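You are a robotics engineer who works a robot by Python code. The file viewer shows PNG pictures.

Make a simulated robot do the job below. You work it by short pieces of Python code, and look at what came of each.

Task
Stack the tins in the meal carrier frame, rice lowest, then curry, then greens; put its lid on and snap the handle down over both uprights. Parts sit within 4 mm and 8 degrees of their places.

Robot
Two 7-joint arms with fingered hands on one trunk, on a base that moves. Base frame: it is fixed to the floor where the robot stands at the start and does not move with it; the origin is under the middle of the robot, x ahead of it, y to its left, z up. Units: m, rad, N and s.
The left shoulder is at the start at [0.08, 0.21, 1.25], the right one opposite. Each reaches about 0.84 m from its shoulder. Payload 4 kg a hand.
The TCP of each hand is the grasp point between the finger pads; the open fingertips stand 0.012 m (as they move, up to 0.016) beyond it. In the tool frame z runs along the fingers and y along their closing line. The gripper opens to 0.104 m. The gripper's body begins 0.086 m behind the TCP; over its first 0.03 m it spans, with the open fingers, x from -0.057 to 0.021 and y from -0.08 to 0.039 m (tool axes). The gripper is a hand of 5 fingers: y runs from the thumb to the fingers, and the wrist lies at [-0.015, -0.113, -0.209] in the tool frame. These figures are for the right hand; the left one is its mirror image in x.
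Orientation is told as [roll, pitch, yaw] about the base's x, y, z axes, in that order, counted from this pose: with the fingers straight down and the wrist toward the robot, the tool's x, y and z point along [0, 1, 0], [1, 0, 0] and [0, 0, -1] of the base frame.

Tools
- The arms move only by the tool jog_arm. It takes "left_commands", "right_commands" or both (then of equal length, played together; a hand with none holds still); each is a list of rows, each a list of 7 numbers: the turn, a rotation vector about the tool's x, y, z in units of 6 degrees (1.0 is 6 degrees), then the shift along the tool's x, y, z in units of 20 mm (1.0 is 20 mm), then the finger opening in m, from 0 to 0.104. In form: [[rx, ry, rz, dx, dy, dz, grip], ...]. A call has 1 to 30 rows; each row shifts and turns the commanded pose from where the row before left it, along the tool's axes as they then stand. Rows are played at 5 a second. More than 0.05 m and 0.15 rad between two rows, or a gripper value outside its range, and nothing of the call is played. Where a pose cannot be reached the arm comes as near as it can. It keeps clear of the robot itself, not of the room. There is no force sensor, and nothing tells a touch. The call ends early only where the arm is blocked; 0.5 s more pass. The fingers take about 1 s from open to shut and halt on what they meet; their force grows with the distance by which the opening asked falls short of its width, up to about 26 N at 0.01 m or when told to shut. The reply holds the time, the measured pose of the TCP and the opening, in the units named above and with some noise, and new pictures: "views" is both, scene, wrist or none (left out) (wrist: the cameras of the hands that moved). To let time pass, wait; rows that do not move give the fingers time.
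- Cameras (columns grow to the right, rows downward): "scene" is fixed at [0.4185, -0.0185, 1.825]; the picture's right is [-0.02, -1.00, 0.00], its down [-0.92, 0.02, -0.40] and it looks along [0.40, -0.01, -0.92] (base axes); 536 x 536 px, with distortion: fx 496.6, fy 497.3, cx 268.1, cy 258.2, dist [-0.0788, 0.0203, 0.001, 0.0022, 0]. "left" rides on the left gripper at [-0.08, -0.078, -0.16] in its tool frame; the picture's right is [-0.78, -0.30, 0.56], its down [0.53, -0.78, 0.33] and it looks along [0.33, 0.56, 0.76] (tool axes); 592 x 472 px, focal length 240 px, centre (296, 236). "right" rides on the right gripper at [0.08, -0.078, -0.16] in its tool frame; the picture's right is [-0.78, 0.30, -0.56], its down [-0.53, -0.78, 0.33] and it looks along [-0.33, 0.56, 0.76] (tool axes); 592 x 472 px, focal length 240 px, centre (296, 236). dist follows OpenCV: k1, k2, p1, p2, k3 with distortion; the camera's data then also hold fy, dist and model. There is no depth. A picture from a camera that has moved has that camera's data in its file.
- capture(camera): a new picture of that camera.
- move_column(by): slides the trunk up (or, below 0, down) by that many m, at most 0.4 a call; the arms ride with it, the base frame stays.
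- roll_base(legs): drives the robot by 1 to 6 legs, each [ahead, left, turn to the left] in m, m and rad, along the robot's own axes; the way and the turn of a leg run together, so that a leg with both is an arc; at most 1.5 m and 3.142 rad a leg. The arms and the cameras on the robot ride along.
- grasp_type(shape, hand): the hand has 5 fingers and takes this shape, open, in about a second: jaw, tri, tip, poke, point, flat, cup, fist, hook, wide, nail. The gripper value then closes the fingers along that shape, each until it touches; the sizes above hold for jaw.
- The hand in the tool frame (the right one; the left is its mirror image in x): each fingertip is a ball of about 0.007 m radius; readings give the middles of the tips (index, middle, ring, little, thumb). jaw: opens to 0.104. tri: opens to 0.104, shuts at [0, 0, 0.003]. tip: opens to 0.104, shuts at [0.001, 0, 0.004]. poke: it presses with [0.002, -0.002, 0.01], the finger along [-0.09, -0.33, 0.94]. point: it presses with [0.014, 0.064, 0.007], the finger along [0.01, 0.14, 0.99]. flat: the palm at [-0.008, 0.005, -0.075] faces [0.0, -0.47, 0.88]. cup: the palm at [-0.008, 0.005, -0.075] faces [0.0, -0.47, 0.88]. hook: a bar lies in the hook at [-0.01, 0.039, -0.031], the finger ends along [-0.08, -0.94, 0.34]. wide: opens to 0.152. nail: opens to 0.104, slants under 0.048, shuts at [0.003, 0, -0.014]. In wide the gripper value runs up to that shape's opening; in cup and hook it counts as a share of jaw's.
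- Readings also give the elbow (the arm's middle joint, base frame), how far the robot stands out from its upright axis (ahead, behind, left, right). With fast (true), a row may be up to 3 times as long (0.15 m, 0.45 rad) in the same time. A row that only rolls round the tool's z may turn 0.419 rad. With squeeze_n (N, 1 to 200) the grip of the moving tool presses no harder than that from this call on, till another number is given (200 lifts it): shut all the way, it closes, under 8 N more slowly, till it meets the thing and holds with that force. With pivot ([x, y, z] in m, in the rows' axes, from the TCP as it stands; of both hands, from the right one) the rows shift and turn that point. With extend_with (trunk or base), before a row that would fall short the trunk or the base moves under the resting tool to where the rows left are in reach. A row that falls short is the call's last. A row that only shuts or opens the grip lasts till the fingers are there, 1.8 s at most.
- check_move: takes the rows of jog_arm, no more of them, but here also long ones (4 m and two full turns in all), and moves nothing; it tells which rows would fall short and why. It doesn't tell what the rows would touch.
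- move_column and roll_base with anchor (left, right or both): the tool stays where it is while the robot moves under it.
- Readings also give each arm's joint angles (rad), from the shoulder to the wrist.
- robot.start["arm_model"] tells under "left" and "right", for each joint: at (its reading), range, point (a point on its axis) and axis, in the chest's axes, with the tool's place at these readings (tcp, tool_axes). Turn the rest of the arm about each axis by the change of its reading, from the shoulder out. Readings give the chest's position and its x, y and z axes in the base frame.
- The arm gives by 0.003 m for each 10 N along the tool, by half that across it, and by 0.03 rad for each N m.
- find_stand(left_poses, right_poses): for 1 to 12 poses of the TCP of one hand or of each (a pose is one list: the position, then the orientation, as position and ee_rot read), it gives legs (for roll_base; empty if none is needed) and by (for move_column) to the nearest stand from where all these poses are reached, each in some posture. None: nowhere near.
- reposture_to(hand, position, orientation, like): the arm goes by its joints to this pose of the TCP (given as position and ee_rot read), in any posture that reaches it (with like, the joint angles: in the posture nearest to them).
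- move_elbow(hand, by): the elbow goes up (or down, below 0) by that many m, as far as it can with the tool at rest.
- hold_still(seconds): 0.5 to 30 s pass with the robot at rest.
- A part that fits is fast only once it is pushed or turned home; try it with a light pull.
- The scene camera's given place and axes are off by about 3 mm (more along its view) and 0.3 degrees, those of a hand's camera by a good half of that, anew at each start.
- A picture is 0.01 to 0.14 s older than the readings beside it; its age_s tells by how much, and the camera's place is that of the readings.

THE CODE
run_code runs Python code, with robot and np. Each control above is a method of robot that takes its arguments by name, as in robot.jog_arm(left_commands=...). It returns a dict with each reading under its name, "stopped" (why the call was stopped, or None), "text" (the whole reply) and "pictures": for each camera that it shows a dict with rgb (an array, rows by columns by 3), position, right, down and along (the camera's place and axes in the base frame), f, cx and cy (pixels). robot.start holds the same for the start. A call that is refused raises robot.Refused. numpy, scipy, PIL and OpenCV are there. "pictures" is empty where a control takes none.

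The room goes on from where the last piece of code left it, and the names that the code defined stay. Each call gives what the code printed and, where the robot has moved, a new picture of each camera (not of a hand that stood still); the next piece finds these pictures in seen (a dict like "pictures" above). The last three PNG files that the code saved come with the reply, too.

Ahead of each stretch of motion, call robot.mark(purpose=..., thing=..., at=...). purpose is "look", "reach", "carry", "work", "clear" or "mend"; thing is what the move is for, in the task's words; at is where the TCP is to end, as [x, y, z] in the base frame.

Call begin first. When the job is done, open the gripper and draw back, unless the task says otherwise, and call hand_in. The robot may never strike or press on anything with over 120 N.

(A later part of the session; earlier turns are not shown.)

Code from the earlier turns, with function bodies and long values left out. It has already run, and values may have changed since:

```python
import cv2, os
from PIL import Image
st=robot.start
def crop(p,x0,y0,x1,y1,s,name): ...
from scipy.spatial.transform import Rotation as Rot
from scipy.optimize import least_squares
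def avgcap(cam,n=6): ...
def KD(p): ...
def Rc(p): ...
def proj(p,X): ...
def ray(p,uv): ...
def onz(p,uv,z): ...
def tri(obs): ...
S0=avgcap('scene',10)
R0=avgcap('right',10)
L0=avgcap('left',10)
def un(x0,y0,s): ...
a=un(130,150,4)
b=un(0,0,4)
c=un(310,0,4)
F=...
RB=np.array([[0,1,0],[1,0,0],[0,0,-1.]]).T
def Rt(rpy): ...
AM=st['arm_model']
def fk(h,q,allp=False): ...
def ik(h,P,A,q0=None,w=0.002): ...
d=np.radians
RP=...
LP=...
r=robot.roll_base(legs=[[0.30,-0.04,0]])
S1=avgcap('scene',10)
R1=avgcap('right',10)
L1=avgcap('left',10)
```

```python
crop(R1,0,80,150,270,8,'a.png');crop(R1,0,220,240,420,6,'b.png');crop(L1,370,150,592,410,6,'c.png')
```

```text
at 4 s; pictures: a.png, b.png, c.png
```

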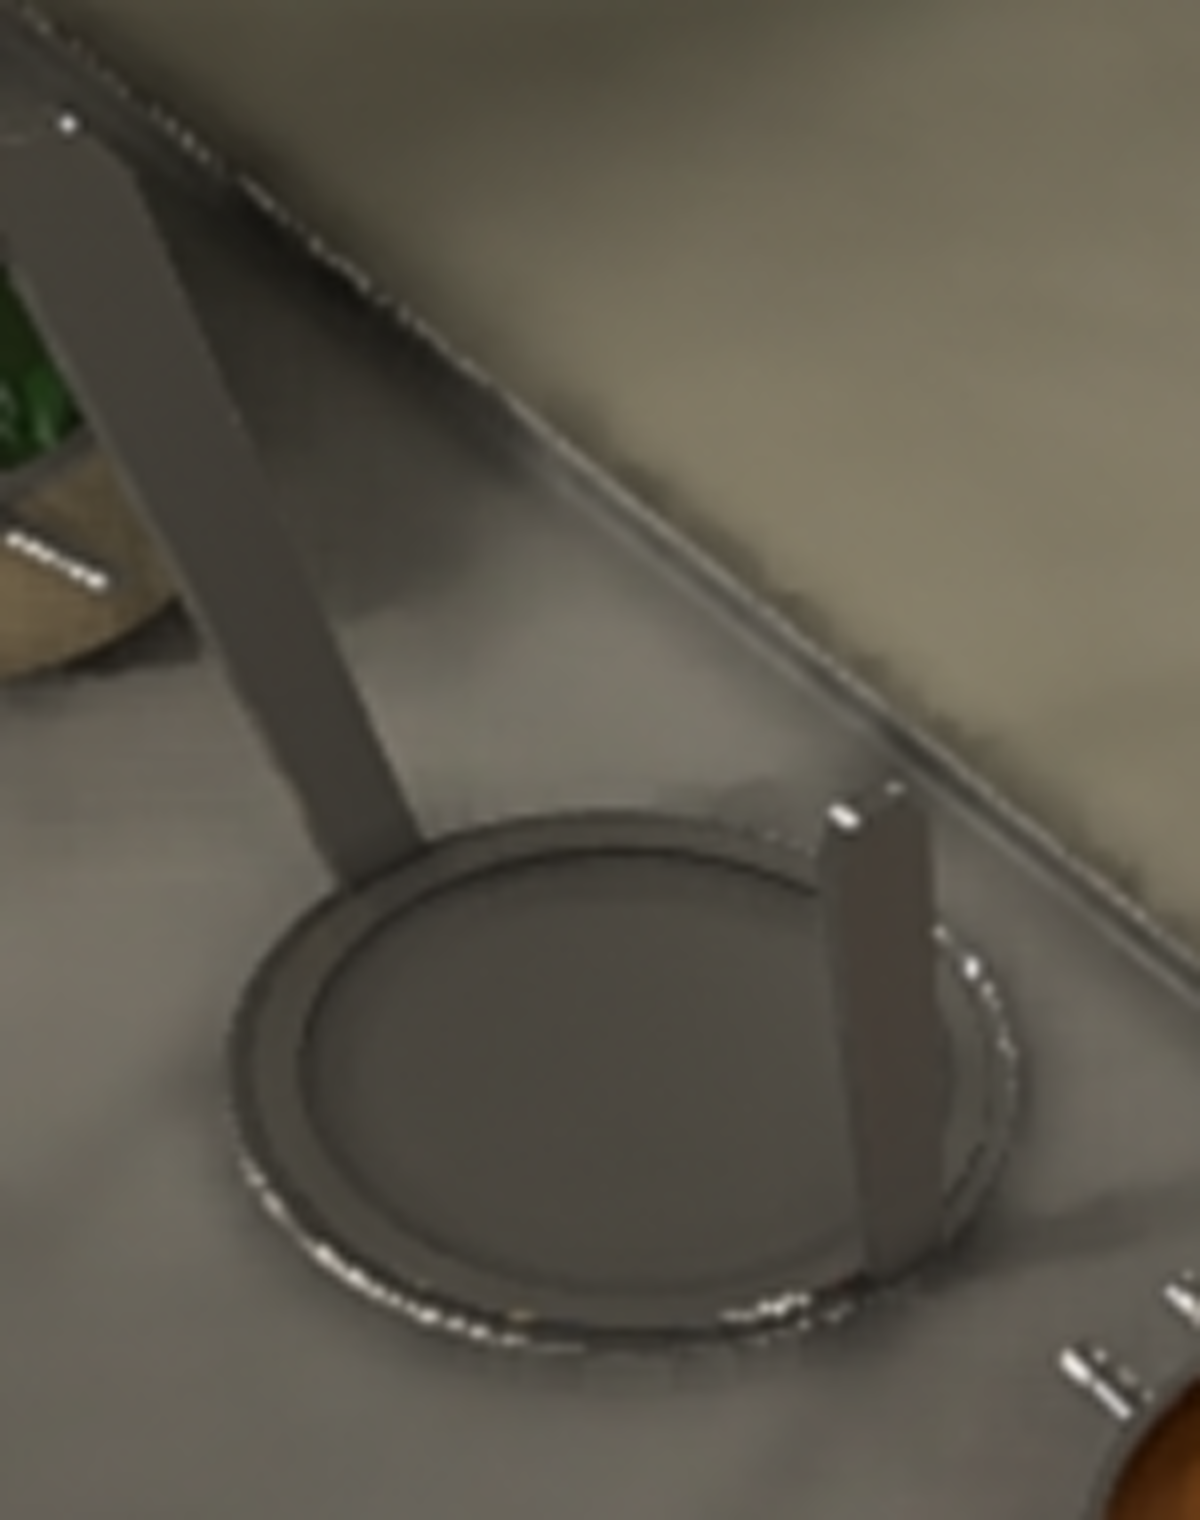

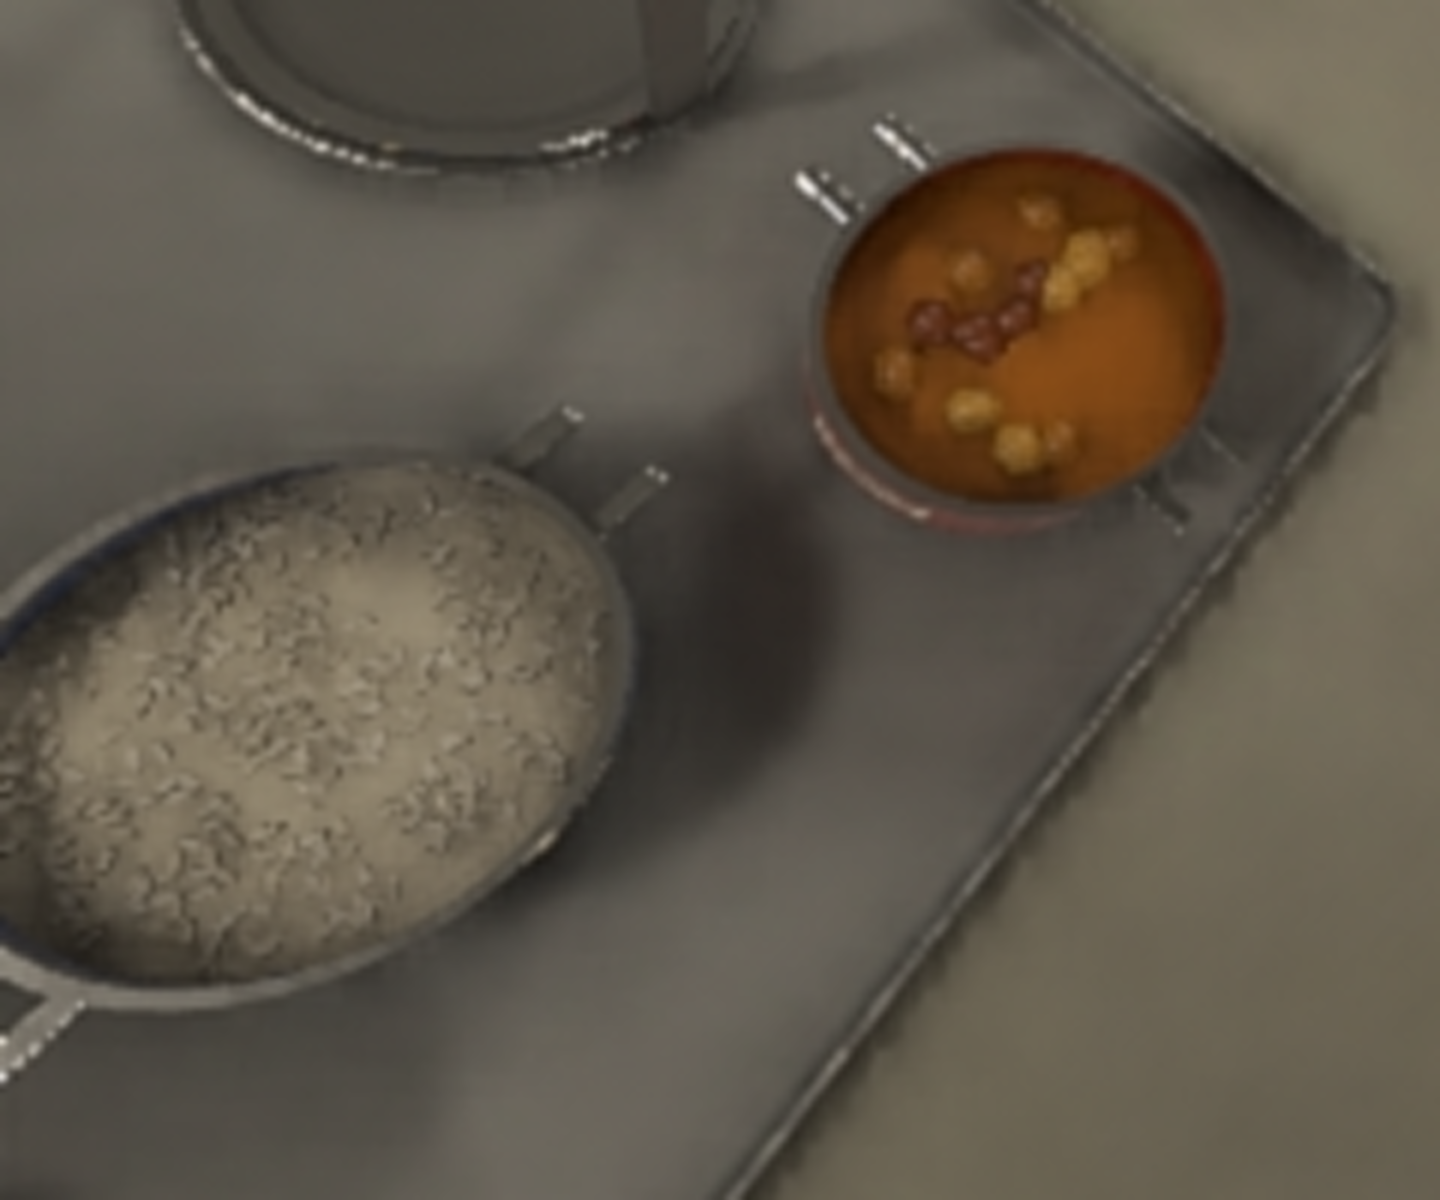

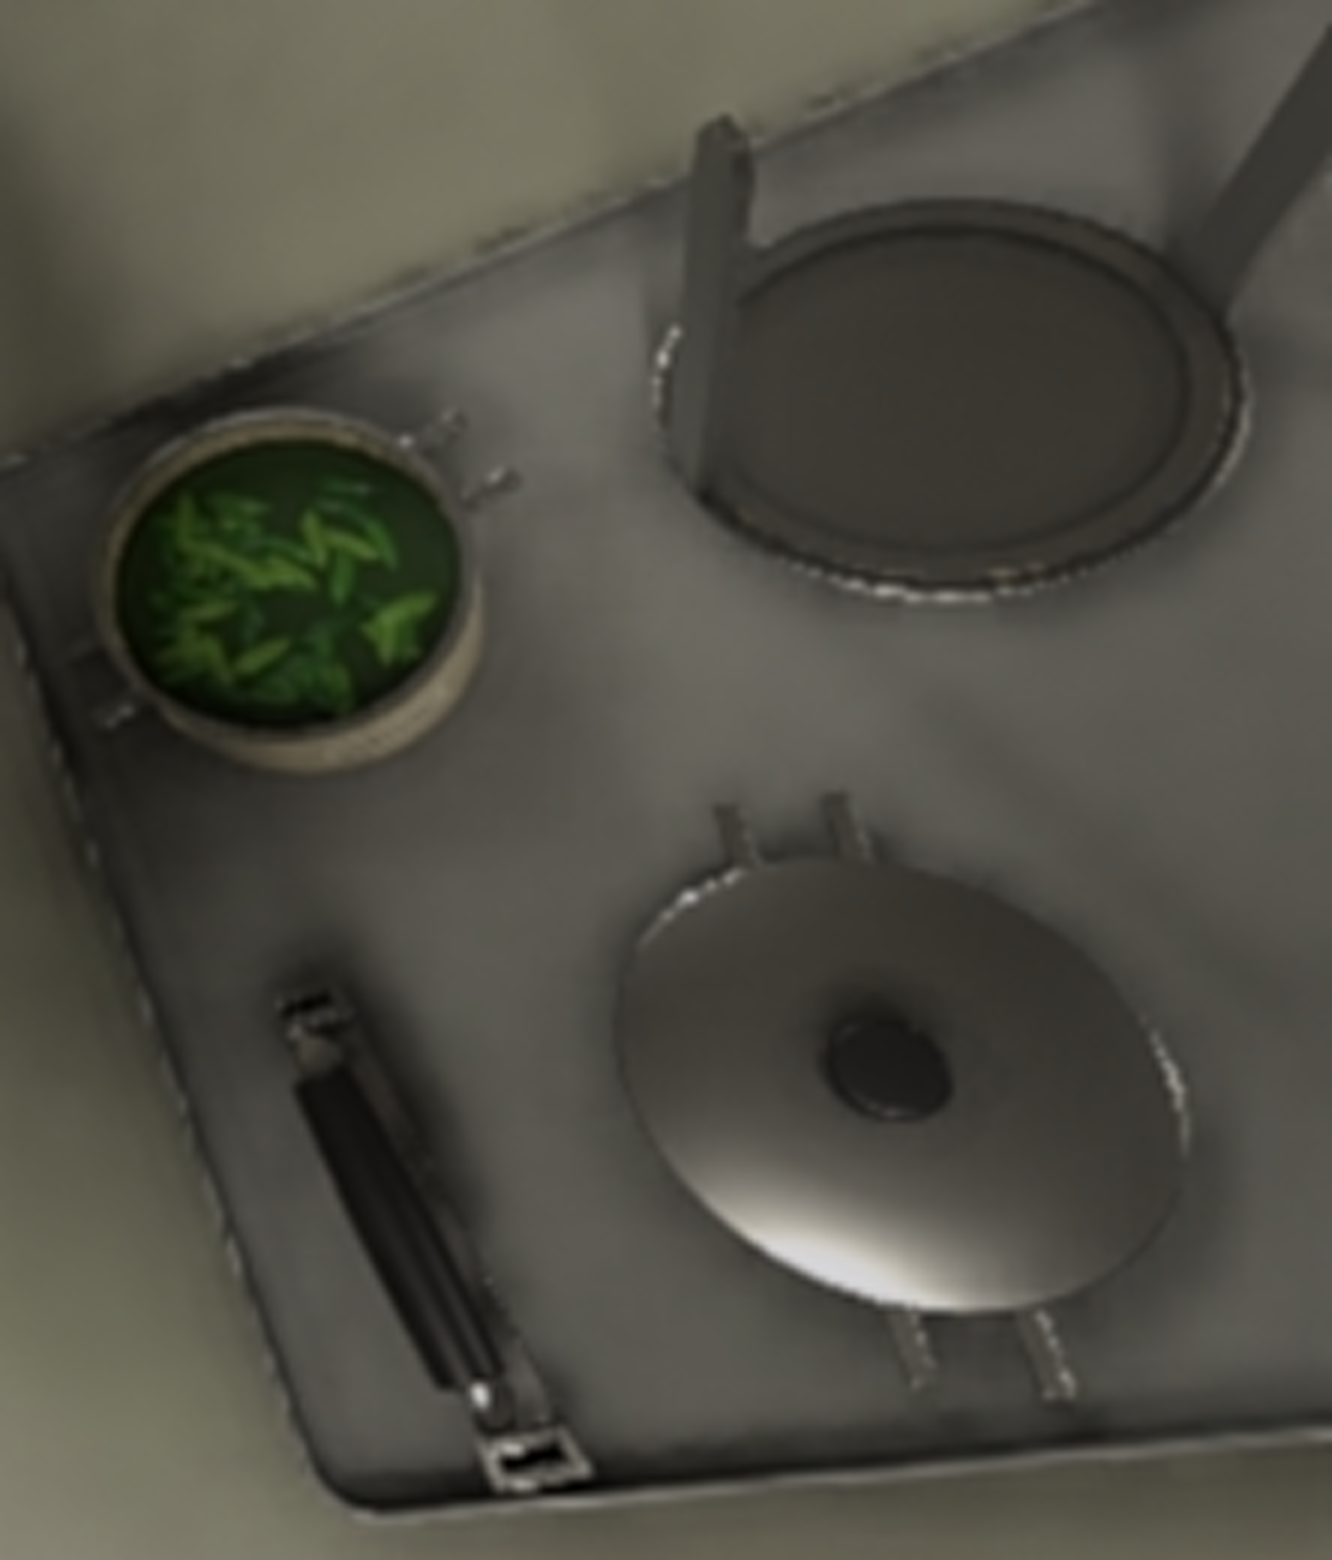

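```python
for p,n in((S0,'S'),(S1,'S'),(R0,'R'),(R1,'R'),(L0,'L'),(L1,'L')): p['cam']=n
par={}
def add(n,v,s): par[n]=[v,v,s]
for cN,sp,sr in(('S',.003,.005),('R',.0018,.003),('L',.0018,.003)):
    for i in range(3): add(f'{cN}t{i}',0,sp*(1.6 if i==2 else 1));add(f'{cN}r{i}',0,sr)
for n,(x,y,w) in dict(r=(.738,-.17,d(78)),c=(.875,-.25,d(-17)),g=(.94,.1,d(2)),l=(.76,.048,d(70)),f=(.905,-.075,d(-5)),h=(.77,.165,d(82))).items():
    add(n+'x',x,1);add(n+'y',y,1);add(n+'w',w,3)
for n,v in dict(zr=.918,rr=.052,lt=.07,ls=.012,zl=.914,lr=.054,lz=.873,llz=.873,kz=.897,fu=.06,ft=1.07,fr=.06,fz=.87,hz=.88,hs=.06,zb=.866,rb=.052).items(): add(n,v,.03)
def cal(p,V):
    n=p['cam'];R=Rc(p);q=dict(p)
    q['position']=p['position']+R.T@np.array([V[f'{n}t{i}'] for i in range(3)])
    R2=Rot.from_rotvec([V[f'{n}r{i}'] for i in range(3)]).as_matrix()@R
    q['right'],q['down'],q['along']=R2;return q
# local axes: u = closing line (yaw w), v = lug axis (to the left of u)
def loc(V,n,u,v,z):
    w=V[n+'w'];return np.array([V[n+'x']+u*np.cos(w)-v*np.sin(w),V[n+'y']+u*np.sin(w)+v*np.cos(w),z])
def lug(n,su,sv): return lambda V:loc(V,n,su*V['ls'],sv*V['lt'],V['llz'] if n=='l' else V['zl'])
def up(sv): return lambda V:loc(V,'f',0,sv*V['fu'],V['ft'])
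def sock(sv): return lambda V:loc(V,'h',0,sv*V['hs'],V['hz'])
knob=lambda V:loc(V,'l',0,0,V['kz'])
def circ(n,r,z): return lambda V:(V[n+'x'],V[n+'y'],V[z],V[r])
PT=[];CI=[]
def pt(p,f,uv,s=.5): PT.append((p,f,np.array(uv),s))
def ci(p,f,m,uvs,s=.5): CI.append((p,f,np.array([m(*u) for u in uvs]),s))
a8=un(150,160,8);b8=un(280,160,8);ra=un(0,80,8);rb=un(0,220,6);lc=un(370,150,6);r8=un(0,0,8)
ci(S0,circ('g','rr','zr'),a8,[(237,350),(445,160),(638,320),(425,515),(580,455),(280,465),(585,210)])
ci(S0,circ('c','rr','zr'),b8,[(548,505),(750,335),(968,540),(770,712),(620,650),(905,395),(610,385),(910,665)])
ci(S0,circ('r','rr','zr'),b8,[(265,1040),(480,845),(708,1060),(490,1260),(330,905),(640,910),(650,1195),(330,1195)])
ci(S0,circ('l','lr','lz'),a8,[(640,832),(848,1030),(625,1247),(422,1040)])
ci(R1,circ('c','rr','zr'),rb,[(818,335),(1025,142),(1232,320),(1020,508),(880,465)])
ci(R1,circ('r','rr','zr'),rb,[(400,455),(628,660),(160,998),(420,935),(100,535),(560,500)])
ci(L1,circ('g','rr','zr'),lc,[(100,590),(285,412),(468,570),(285,738)])
ci(L1,circ('l','lr','lz'),lc,[(617,1030),(820,857),(1187,1130),(960,1312),(720,1220),(1060,950)])
ci(R0,circ('l','lr','lz'),r8,[(600,625),(382,780),(1062,900),(850,1072),(560,995)])
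ci(R0,circ('r','rr','zr'),b,[(708,690),(805,622),(952,750),(860,832),(755,790)])
ci(R0,circ('c','rr','zr'),b,[(1003,610),(1060,567),(1168,680),(1115,733),(1040,690)])
ci(R0,circ('g','rr','zr'),b,[(400,40),(455,3),(672,170),(615,200),(480,150),(580,55)])
ci(L0,circ('g','rr','zr'),c,[(95,535),(215,417),(268,462),(140,578),(215,548)])
ci(L0,circ('r','rr','zr'),c,[(840,335),(960,402),(1100,155),(920,220)])
ci(L0,circ('l','lr','lz'),c,[(333,700),(490,580),(582,655),(430,776)])
ci(R1,circ('f','fr','fz'),ra,[(232,1070),(600,812),(1022,1090),(640,1352),(330,1270)],.7)
ci(L1,circ('f','fr','fz'),lc,[(655,390),(950,198),(1250,400),(950,598)],.7)
ci(R0,circ('f','fr','fz'),b,[(695,425),(770,368),(860,560),(760,525),(870,410)],.7)
ci(L0,circ('f','fr','fz'),c,[(575,265),(653,320),(470,465),(590,410)],.7)
ci(S0,circ('f','fr','fz'),a,[(630,191),(630,397),(517,295),(746,300)],.7)
ci(S0,circ('g','rb','zb'),a8,[(440,603),(330,572),(570,565)],.7)
ci(S0,circ('c','rb','zb'),b8,[(730,787),(590,720),(850,755)],.7)
ci(S0,circ('r','rb','zb'),b8,[(460,1320),(320,1265)],.7)
ci(R0,circ('g','rb','zb'),r8,[(1190,573),(1000,520),(860,410)],.7)
ci(L0,circ('r','rb','zb'),c,[(950,493),(850,465),(1080,470)],.7)
ci(L0,circ('g','rb','zb'),c,[(175,630),(250,595)],.7)
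for p,m,L in [(S0,a8,[(lug('g',1,-1),707,287),(lug('g',-1,-1),712,367),(lug('g',-1,1),160,404),(lug('l',1,-1),686,778),(lug('l',-1,-1),772,802),(lug('l',1,1),484,1288),(lug('l',-1,1),574,1312),(knob,625,1005),(up(1),869,62),(sock(-1),198,795),(sock(1),130,1243)]),
 (S0,b8,[(lug('c',1,1),485,428),(lug('c',-1,1),468,505),(lug('c',1,-1),1040,550),(lug('c',-1,-1),1020,630),(lug('r',1,-1),472,778),(lug('r',-1,-1),577,803),(lug('r',1,1),404,1332),(lug('r',-1,1),508,1345),(up(-1),364,128)]),
 (R1,rb,[(lug('c',1,1),885,122),(lug('c',-1,1),805,175),(lug('c',-1,-1),1185,528),(lug('r',1,-1),573,410),(lug('r',-1,-1),657,472)]),
 (R1,ra,[(up(-1),868,797)]),
 (L1,lc,[(lug('g',1,-1),460,418),(lug('g',-1,-1),517,475),(lug('g',-1,1),100,727),(lug('l',1,-1),725,803),(lug('l',-1,-1),835,793),(lug('l',1,1),922,1385),(lug('l',-1,1),1062,1400),(knob,888,1068),(up(1),722,125),(sock(-1),312,1003),(sock(1),533,1457)]),
 (R0,b,[(up(-1),1058,232),(knob,368,383),(lug('g',1,-1),703,213),(lug('g',-1,-1),676,234),(lug('c',1,1),1016,547),(lug('c',-1,1),987,559),(lug('r',1,-1),912,636),(lug('r',-1,-1),947,673),(lug('r',1,1),696,796),(lug('r',-1,1),742,838),(lug('l',1,-1),521,380),(lug('l',-1,-1),555,418),(lug('l',1,1),147,434),(lug('l',-1,1),195,491),(sock(-1),210,143)]),
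 (L0,c,[(up(1),301,72),(knob,446,654),(lug('g',1,-1),272,403),(lug('g',-1,-1),294,424),(lug('c',1,1),729,119),(lug('c',-1,1),750,143),(lug('r',1,-1),870,218),(lug('r',-1,-1),945,181),(lug('l',1,-1),394,580),(lug('l',-1,-1),446,560),(lug('l',1,1),458,807),(lug('l',-1,1),515,792)])]:
    for f,u,v in L: pt(p,f,m(u,v),.6)
TH=np.linspace(0,2*np.pi,181)
def cpts(x,y,z,r): return np.c_[x+r*np.cos(TH),y+r*np.sin(TH),z+0*TH]
def sdist(C,U):
    out=[]
    for u in U:
        m=(C[1:]+C[:-1])/2;i=np.argmin(((m-u)**2).sum(1));t=C[i+1]-C[i];t/=np.linalg.norm(t)+1e-12
        out.append(t[0]*(u-C[i])[1]-t[1]*(u-C[i])[0])
    return np.array(out)
LN=[]
def solve(show=True):
    names=list(par)
    def f(x):
        V=dict(zip(names,x));cache={}
        def cp(p):
            if id(p) not in cache: cache[id(p)]=cal(p,V)
            return cache[id(p)]
        r=[(proj(cp(p),fn(V))[0]-uv)/s for p,fn,uv,s in PT]
        r+=[sdist(proj(cp(p),cpts(*fn(V))),U)/s for p,fn,U,s in CI]
        r+=[sdist(proj(cp(p),np.linspace(*fn(V),12)),U)/s for p,fn,U,s in LN]
        r.append([(V[n]-par[n][1])/par[n][2] for n in names])
        return np.concatenate(r)
    r=least_squares(f,[par[n][0] for n in names],loss='soft_l1',f_scale=1.5,x_scale=.002,max_nfev=30)
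    sd=np.sqrt(np.diag(np.linalg.pinv(r.jac.T@r.jac)))
    for n,v in zip(names,r.x): par[n][0]=v
    if show:
        print('rms',np.sqrt(np.mean(r.fun**2)))
        print('; '.join(f"{n}={np.degrees(v):.1f}d±{np.degrees(s):.1f}" if n[-1]=='w' else f"{n}={v:.4f}±{s*1e3:.1f}" for n,v,s in zip(names,r.x,sd)))
    return dict(zip(names,r.x)),r
V,rs=solve()
for i,(p,fn,uv,s) in enumerate(PT):
    e=proj(cal(p,V),fn(V))[0]-uv
    if np.linalg.norm(e)>1.2: print(i,p['cam'],uv,e)
```

```text
rms 0.8103253632536417
St0=0.0034±2.9; Sr0=0.0000±2.5; St1=-0.0008±2.4; Sr1=-0.0036±2.8; St2=0.0034±2.3; Sr2=-0.0040±1.7; Rt0=-0.0001±1.5; Rr0=0.0021±1.5; Rt1=0.0005±1.5; Rr1=-0.0005±2.0; Rt2=-0.0010±1.9; Rr2=-0.0029±1.3; Lt0=-0.0011±1.6; Lr0=-0.0045±1.8; Lt1=0.0004±1.5; Lr1=0.0008±2.1; Lt2=0.0009±1.9; Lr2=-0.0009±1.4; rx=0.7375±1.6; ry=-0.1728±1.5; rw=78.9d±0.3; cx=0.8785±1.7; cy=-0.2541±1.5; cw=-16.2d±0.4; gx=0.9420±1.7; gy=0.0957±1.5; gw=2.6d±0.4; lx=0.7616±1.7; ly=0.0467±1.5; lw=69.5d±0.2; fx=0.9106±1.7; fy=-0.0790±1.5; fw=-10.6d±0.5; hx=0.7693±1.7; hy=0.1648±1.7; hw=84.3d±0.5; zr=0.9190±1.8; rr=0.0535±0.2; lt=0.0716±0.2; ls=0.0122±0.2; zl=0.9144±1.8; lr=0.0548±0.2; lz=0.8765±1.9; llz=0.8751±1.9; kz=0.8980±2.1; fu=0.0598±0.5; ft=1.0713±1.9; fr=0.0626±0.3; fz=0.8722±2.0; hz=0.8835±2.3; hs=0.0598±0.6; zb=0.8710±2.5; rb=0.0541±1.1
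16 S [351.6875 259.9375] [-1.3098 -1.0982]
32 L [546.5833 382.9167] [-0.675  -1.0248]
47 R [129.875  94.625] [-0.1782 -1.4832]
59 L [545.875  44.875] [ 0.7964 -1.7577]
at 4 s; pictures: none, as the robot has not moved
```

```python
UW=.008;UT=.002
def frame_lines(V):
    L=[cpts(V['fx'],V['fy'],V['fz'],V['fr'])]
    for sv in(1,-1):
        for t in(-UT,UT):
            L.append(np.array([loc(V,'f',u,sv*V['fu']+t,z) for u,z in[(-UW,V['fz']),(-UW,V['ft']-.01),(-UW+.003,V['ft']),(UW-.003,V['ft']),(UW,V['ft']-.01),(UW,V['fz'])]]))
    return L
def tin_lines(V,n,dz=0):
    lid=n=='l'
    L=[cpts(V[n+'x'],V[n+'y'],(V['lz'] if lid else V['zr'])+dz,V['lr'] if lid else V['rr'])]
    for su in(1,-1):
        for sv in(1,-1): L.append(np.array([loc(V,n,su*V['ls'],sv*v,(V['llz'] if lid else V['zl'])+dz) for v in(.054,V['lt'])]))
    return L
def ov(p,lines,box,s,name,gain=1.0,docal=True,gam=1.0):
    x0,y0,x1,y1=box;q=cal(p,V) if docal else p
    im=cv2.resize(p['rgb'][y0:y1,x0:x1],None,fx=s,fy=s,interpolation=cv2.INTER_CUBIC)
    im=np.ascontiguousarray(np.clip(255*(im/255.*gain)**gam,0,255).astype(np.uint8))
    for l in lines:
        l=np.atleast_2d(l)
        if ((l-q['position'])@q['along']).min()<.02: continue
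        u=(proj(q,l)-[x0,y0]+.5)*s-.5
        if len(u)==1: cv2.circle(im,tuple(int(v) for v in u[0]),3,(255,0,255),-1)
        else: cv2.polylines(im,[(u*16).astype(np.int32)],False,(0,255,255),1,cv2.LINE_AA,4)
    Image.fromarray(im).save(name)
AL=frame_lines(V)+sum([tin_lines(V,n) for n in 'rcgl'],[])
ov(R1,AL,(0,80,220,400),5,'a.png',1.7);ov(L1,AL,(370,150,592,410),6,'b.png',1.7);ov(L0,AL,(370,0,530,130),8,'c.png',1.5)
```

```text
at 4 s; pictures: a.png, b.png, c.png
```

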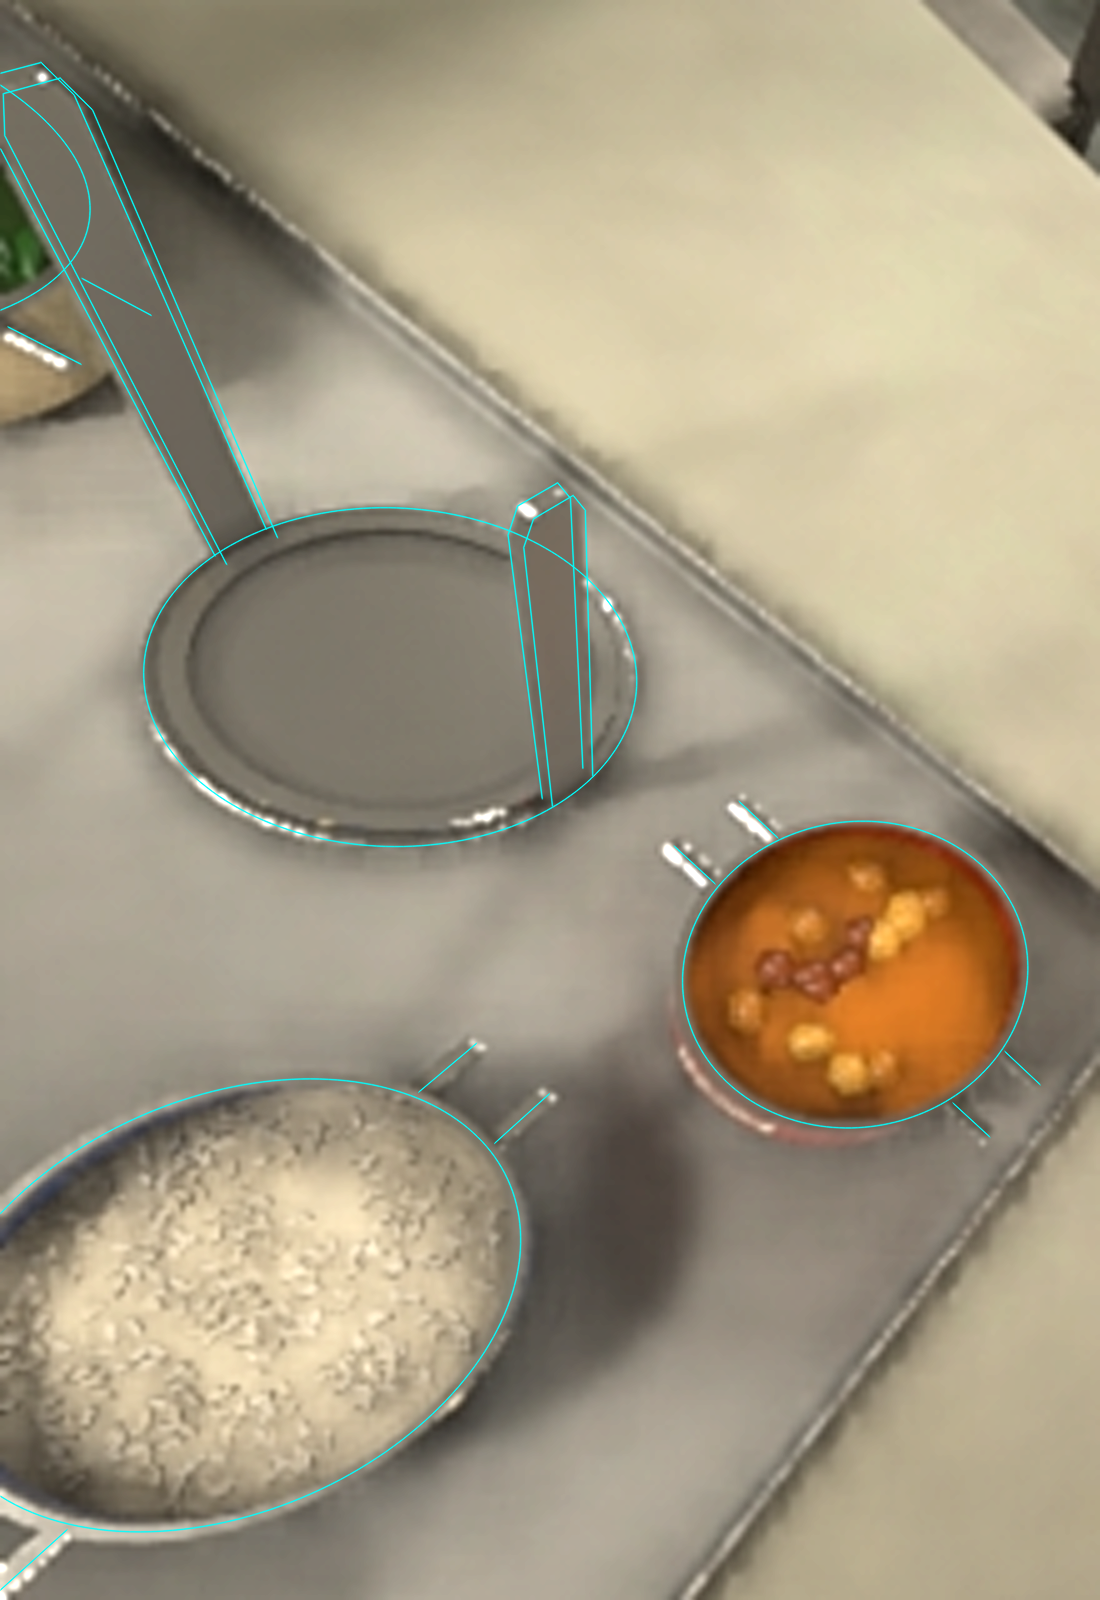

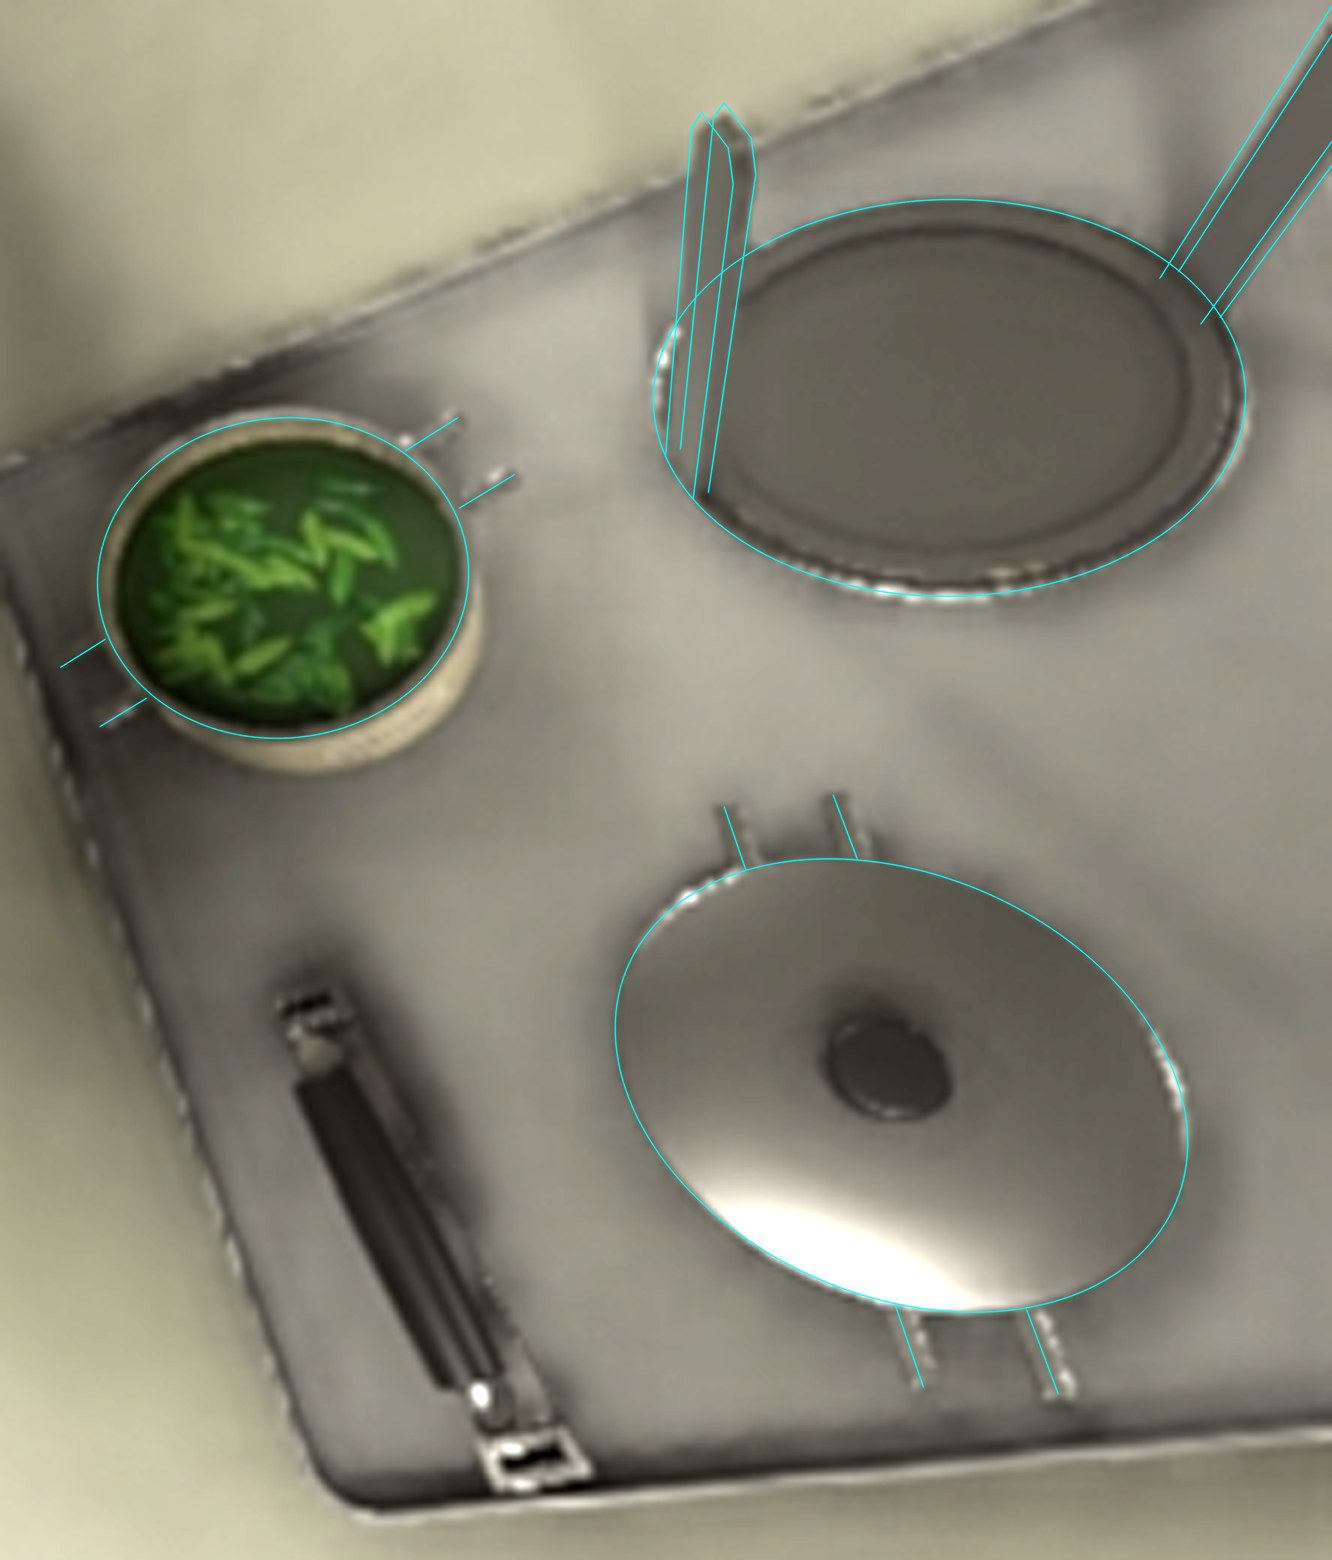

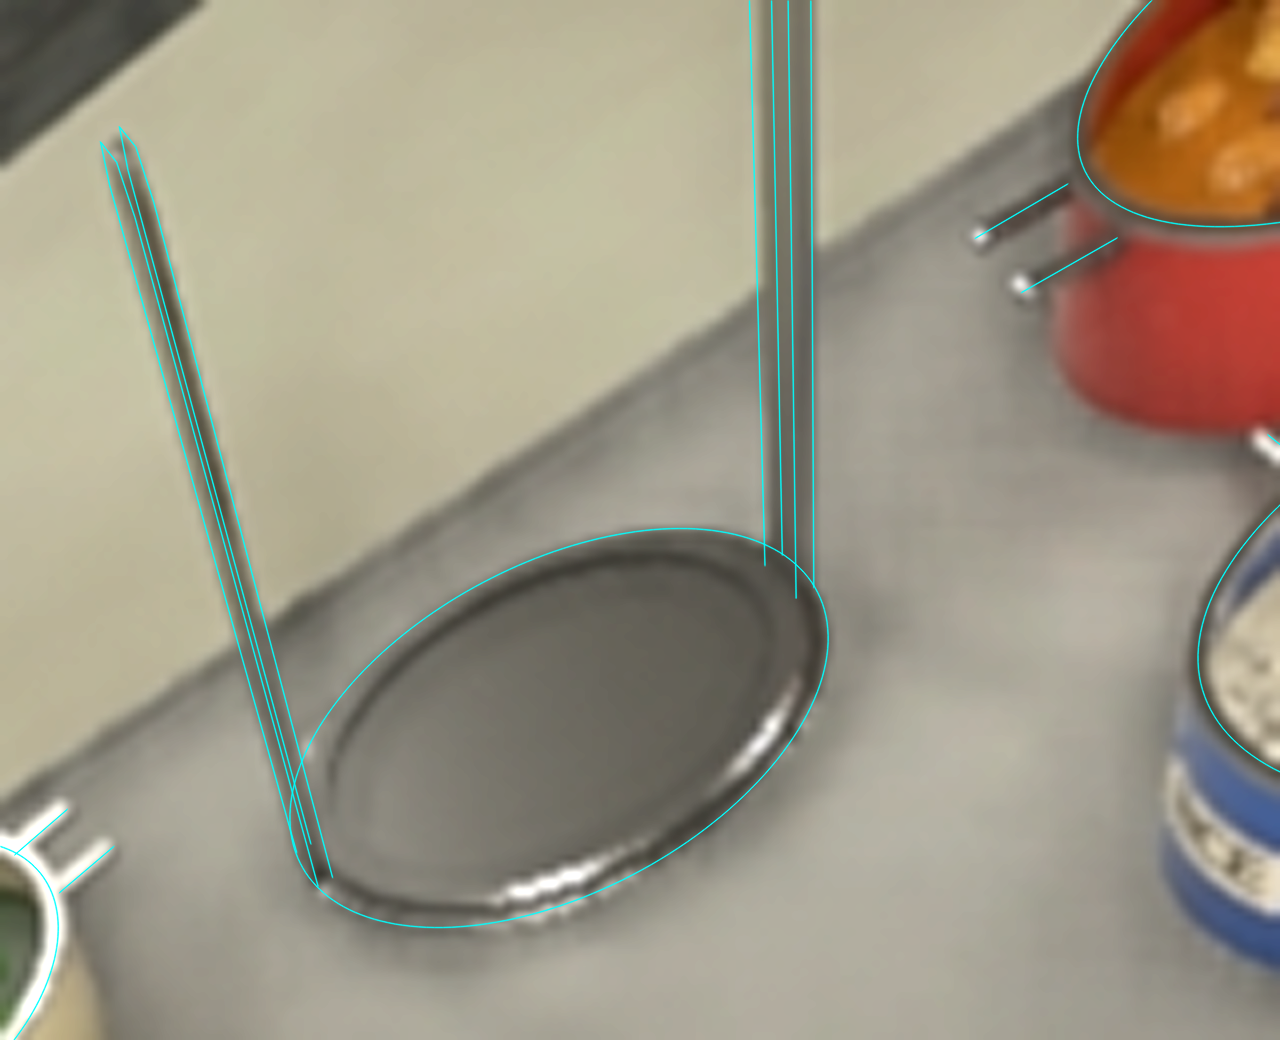

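```python
from scipy.interpolate import PchipInterpolator
LAST={}
def upd(r):
    LAST.update({k:v for k,v in r.items() if k!='pictures'});return r
upd(r)
def cur(h): return np.array(LAST[h+'_position']),Rt(LAST[h+'_ee_rot'])
def Y(deg): return Rt([0,0,np.radians(deg)])
def plan(P,A,wps,g0,v=0.04,w=0.13,nmin=1,ease=True):
    # wps: list of (pos,R,grip); a smooth path through them, cut into rows
    Ps=np.array([P]+[x[0] for x in wps]);G=np.array([g0]+[x[2] for x in wps])
    rv=np.array([np.zeros(3)]+[Rot.from_matrix(x[1]@A.T).as_rotvec() for x in wps])
    seg=np.maximum(np.maximum(np.linalg.norm(np.diff(Ps,axis=0),axis=1)/v,np.linalg.norm(np.diff(rv,axis=0),axis=1)/w),1e-3)
    s=np.r_[0,np.cumsum(seg)];f=PchipInterpolator(s,np.c_[Ps,rv,G])
    ss=np.linspace(0,s[-1],400);X=f(ss)
    c=np.r_[0,np.cumsum(np.maximum(np.maximum(np.linalg.norm(np.diff(X[:,:3],axis=0),axis=1)/v,np.linalg.norm(np.diff(X[:,3:6],axis=0),axis=1)/w),1e-9))]
    n=max(nmin,int(np.ceil(c[-1]+(1.4 if ease else 0))))
    wt=np.ones(n)
    if ease and n>=4: wt[[0,-1]]=.45;wt[[1,-2]]=.85
    t=np.cumsum(wt)/wt.sum();X=f(np.interp(t*c[-1],c,ss))
    rows=[];p,a=P,A;poses=[]
    for x in X:
        a2=Rot.from_rotvec(x[3:6]).as_matrix()@A
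        rows.append([*(Rot.from_matrix(a.T@a2).as_rotvec()/np.radians(6)),*(a.T@(x[:3]-p)/.02),float(x[6])]);p,a=x[:3],a2;poses.append((p,a))
    return [[float(v) for v in r] for r in rows],poses
GR={'left':.104,'right':.104}
def show(h):
    print(h,np.array(LAST[h+'_position']),np.degrees(LAST[h+'_ee_rot']).round(2),'gap',LAST[h+'_finger_gap'],'q',LAST[h+'_joint angles'],'t',LAST['clock'],'stopped',LAST['stopped'])
def go(h,wps,v=.04,w=.13,nmin=1,check=True,start=None,ease=True,**kw):
    P,A=start if start is not None else cur(h)
    rows,_=plan(P,A,wps,GR[h],v,w,nmin,ease)
    if check:
        t=robot.check_move(**{h+'_commands':rows})['text'];print(len(rows),'rows; check:',t)
        if check=='only': return
    r=upd(robot.jog_arm(**{h+'_commands':rows},**kw));GR[h]=wps[-1][2];show(h)
    print(' err',(cur(h)[0]-wps[-1][0])*1e3,np.degrees(Rot.from_matrix(cur(h)[1]@wps[-1][1].T).as_rotvec()).round(2));return r
r=upd(robot.grasp_type(shape='wide',hand='right'));print(LAST['right_fingertips'],LAST['right_finger_gap']);GR['right']=.152
A=Y(np.degrees(V['rw']));OFF=.007
Pg=np.array([V['rx'],V['ry'],0.905])+OFF*A[:,0]
go('right',[(Pg+[0,0,.13],A,.145),(Pg+[0,0,.05],A,.138)],check='only')
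```

```text
[[0.0062, 0.0824, -0.0137], [-0.0105, 0.0812, -0.0115], [-0.0277, 0.0796, -0.0126], [-0.0448, 0.0736, -0.0343], [-0.0021, -0.0828, -0.0139]] 0.1501
16 rows; check: every row is in reach
right fingertips at the last pose, as now bent (base frame): [[0.74, -0.089, 0.97], [0.757, -0.093, 0.967], [0.773, -0.099, 0.969], [0.789, -0.107, 0.99], [0.716, -0.253, 0.969]]
at 5 s; pictures: scene, right
```

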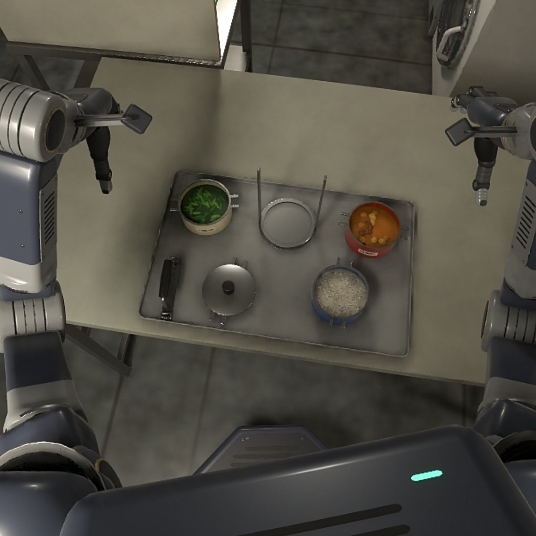

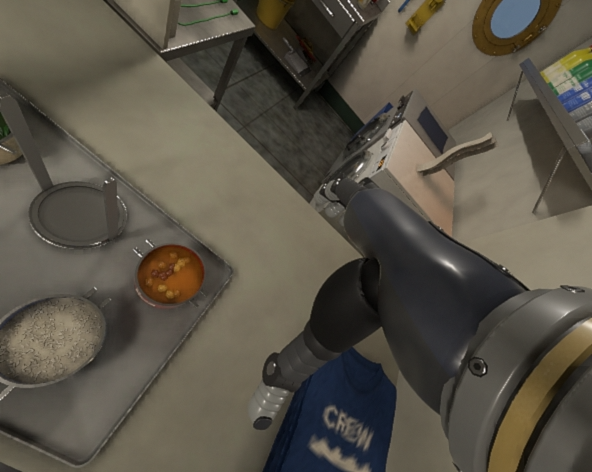

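```python
robot.mark(purpose="reach",thing="rice tin",at=[float(x) for x in Pg])
r=go('right',[(Pg+[0,0,.13],A,.14),(Pg+[0,0,.045],A,.132)],check=False)
print(LAST['right_fingertips'])
R2=avgcap('right',6);R2['cam']='R'
UW=.0073;UT=.0015
AL=frame_lines(V)+sum([tin_lines(V,n) for n in 'rcgl'],[])
def tips(h): P,A=cur(h);return [P+A@np.array(t) for t in LAST[h+'_fingertips']]
ov(R2,AL+tips('right'),(130,120,450,440),4,'a.png',1.5)
```

```text
right [ 0.7307 -0.1711  0.9518] [ 0.17 -0.23 78.95] gap 0.1324 q [0.916, 0.548, -1.133, 1.639, 1.075, -1.513, -1.007] t 9.7 stopped None
 err [0.0671 0.3154 1.8   ] [0.26 0.12 0.03]
[[0.0061, 0.0729, -0.0061], [-0.0106, 0.0725, -0.0052], [-0.0272, 0.0747, -0.0089], [-0.0427, 0.0693, -0.0288], [0.0, -0.073, -0.0069]]
at 10 s; pictures: scene, right, a.png
```

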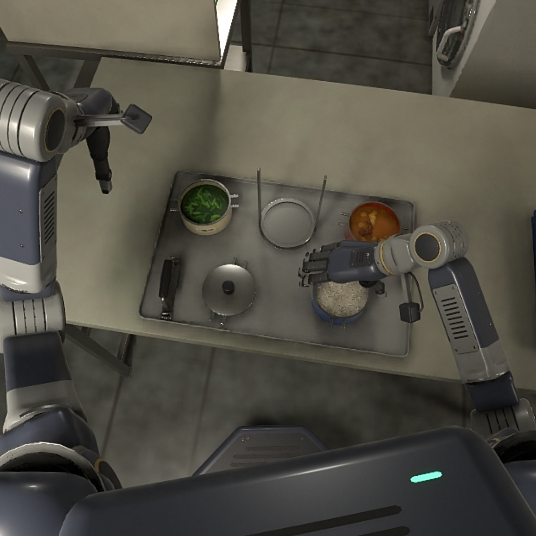

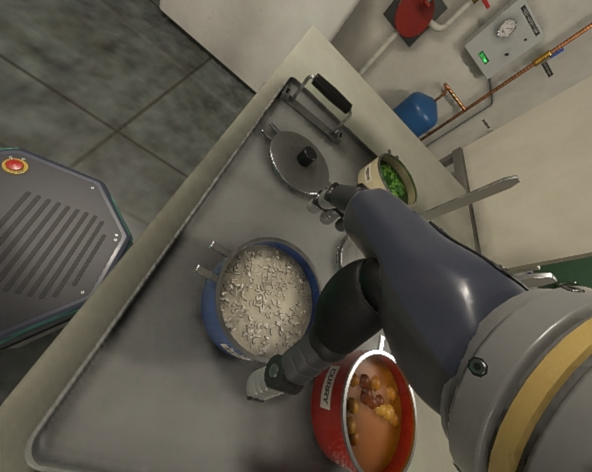

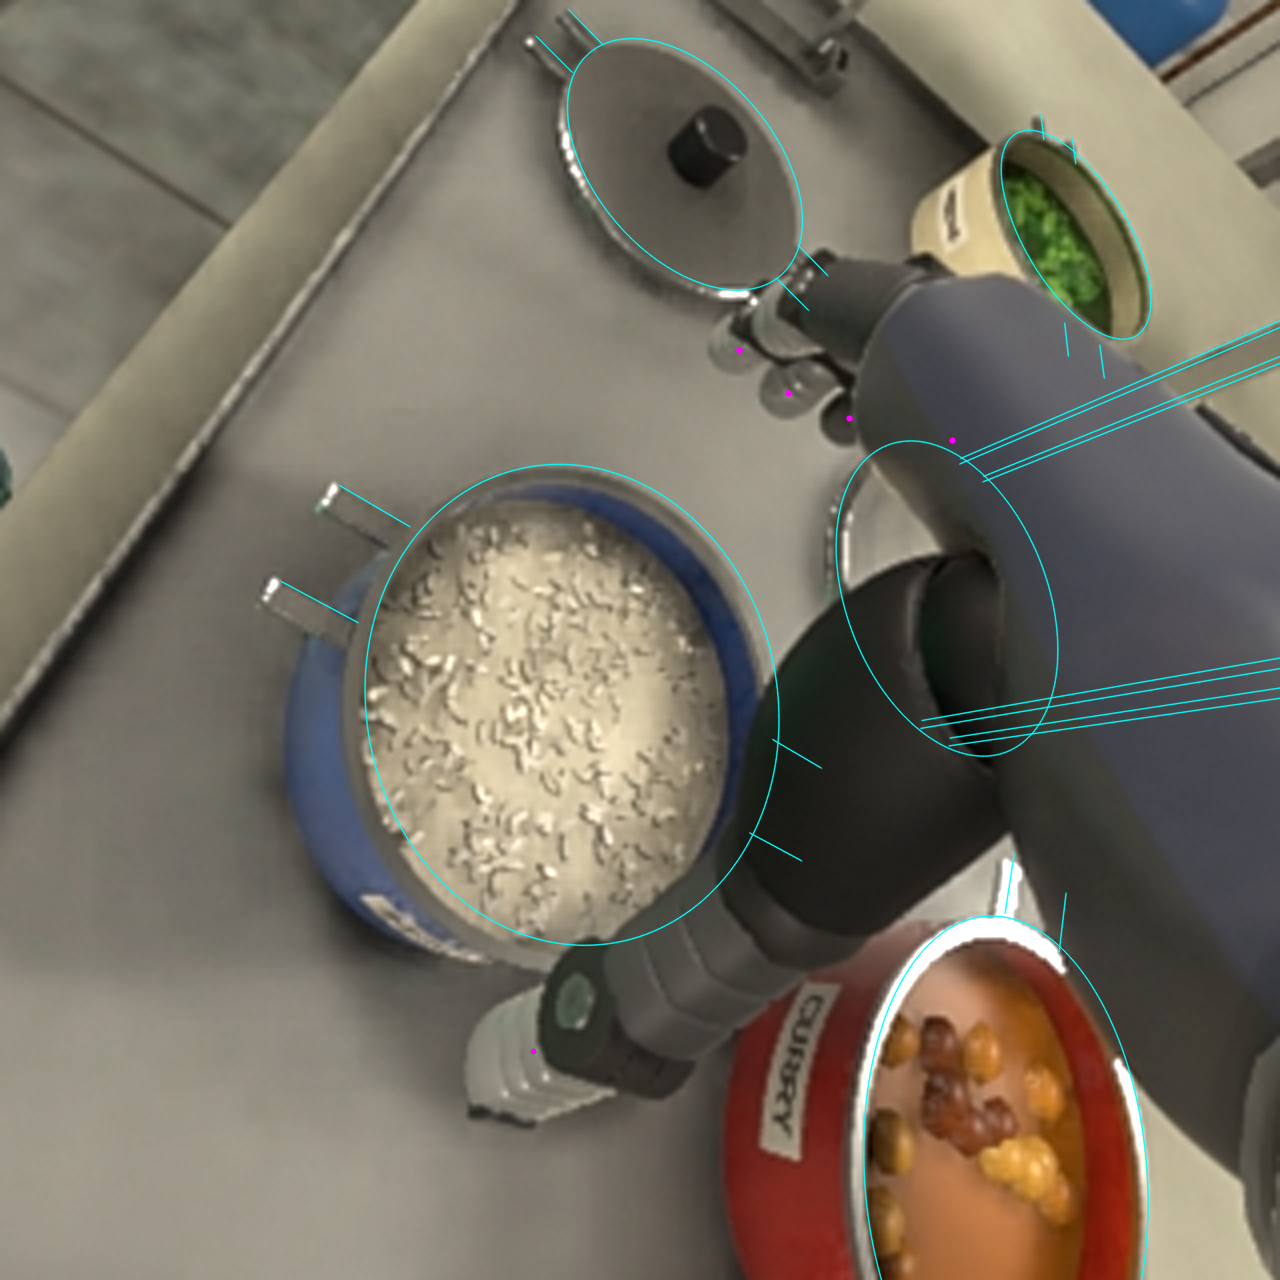

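```python
m=un(130,120,4)
crop(R2,180,220,340,420,7,'a.png');crop(R2,250,50,430,210,8,'b.png')
P,A=cur('right');q=cal(R2,V)
g=[np.array([P+A@[0,y,z] for z in np.linspace(-.08,.02,5)]) for y in np.arange(-.09,-.029,.01)]+[np.array([P+A@[0,y,z] for y in (-.09,-.03)]) for z in np.arange(-.08,.021,.02)]
ov(R2,g+tips('right'),(220,250,400,430),7,'c.png',1.8)
```

```text
at 10 s; pictures: a.png, b.png, c.png
```

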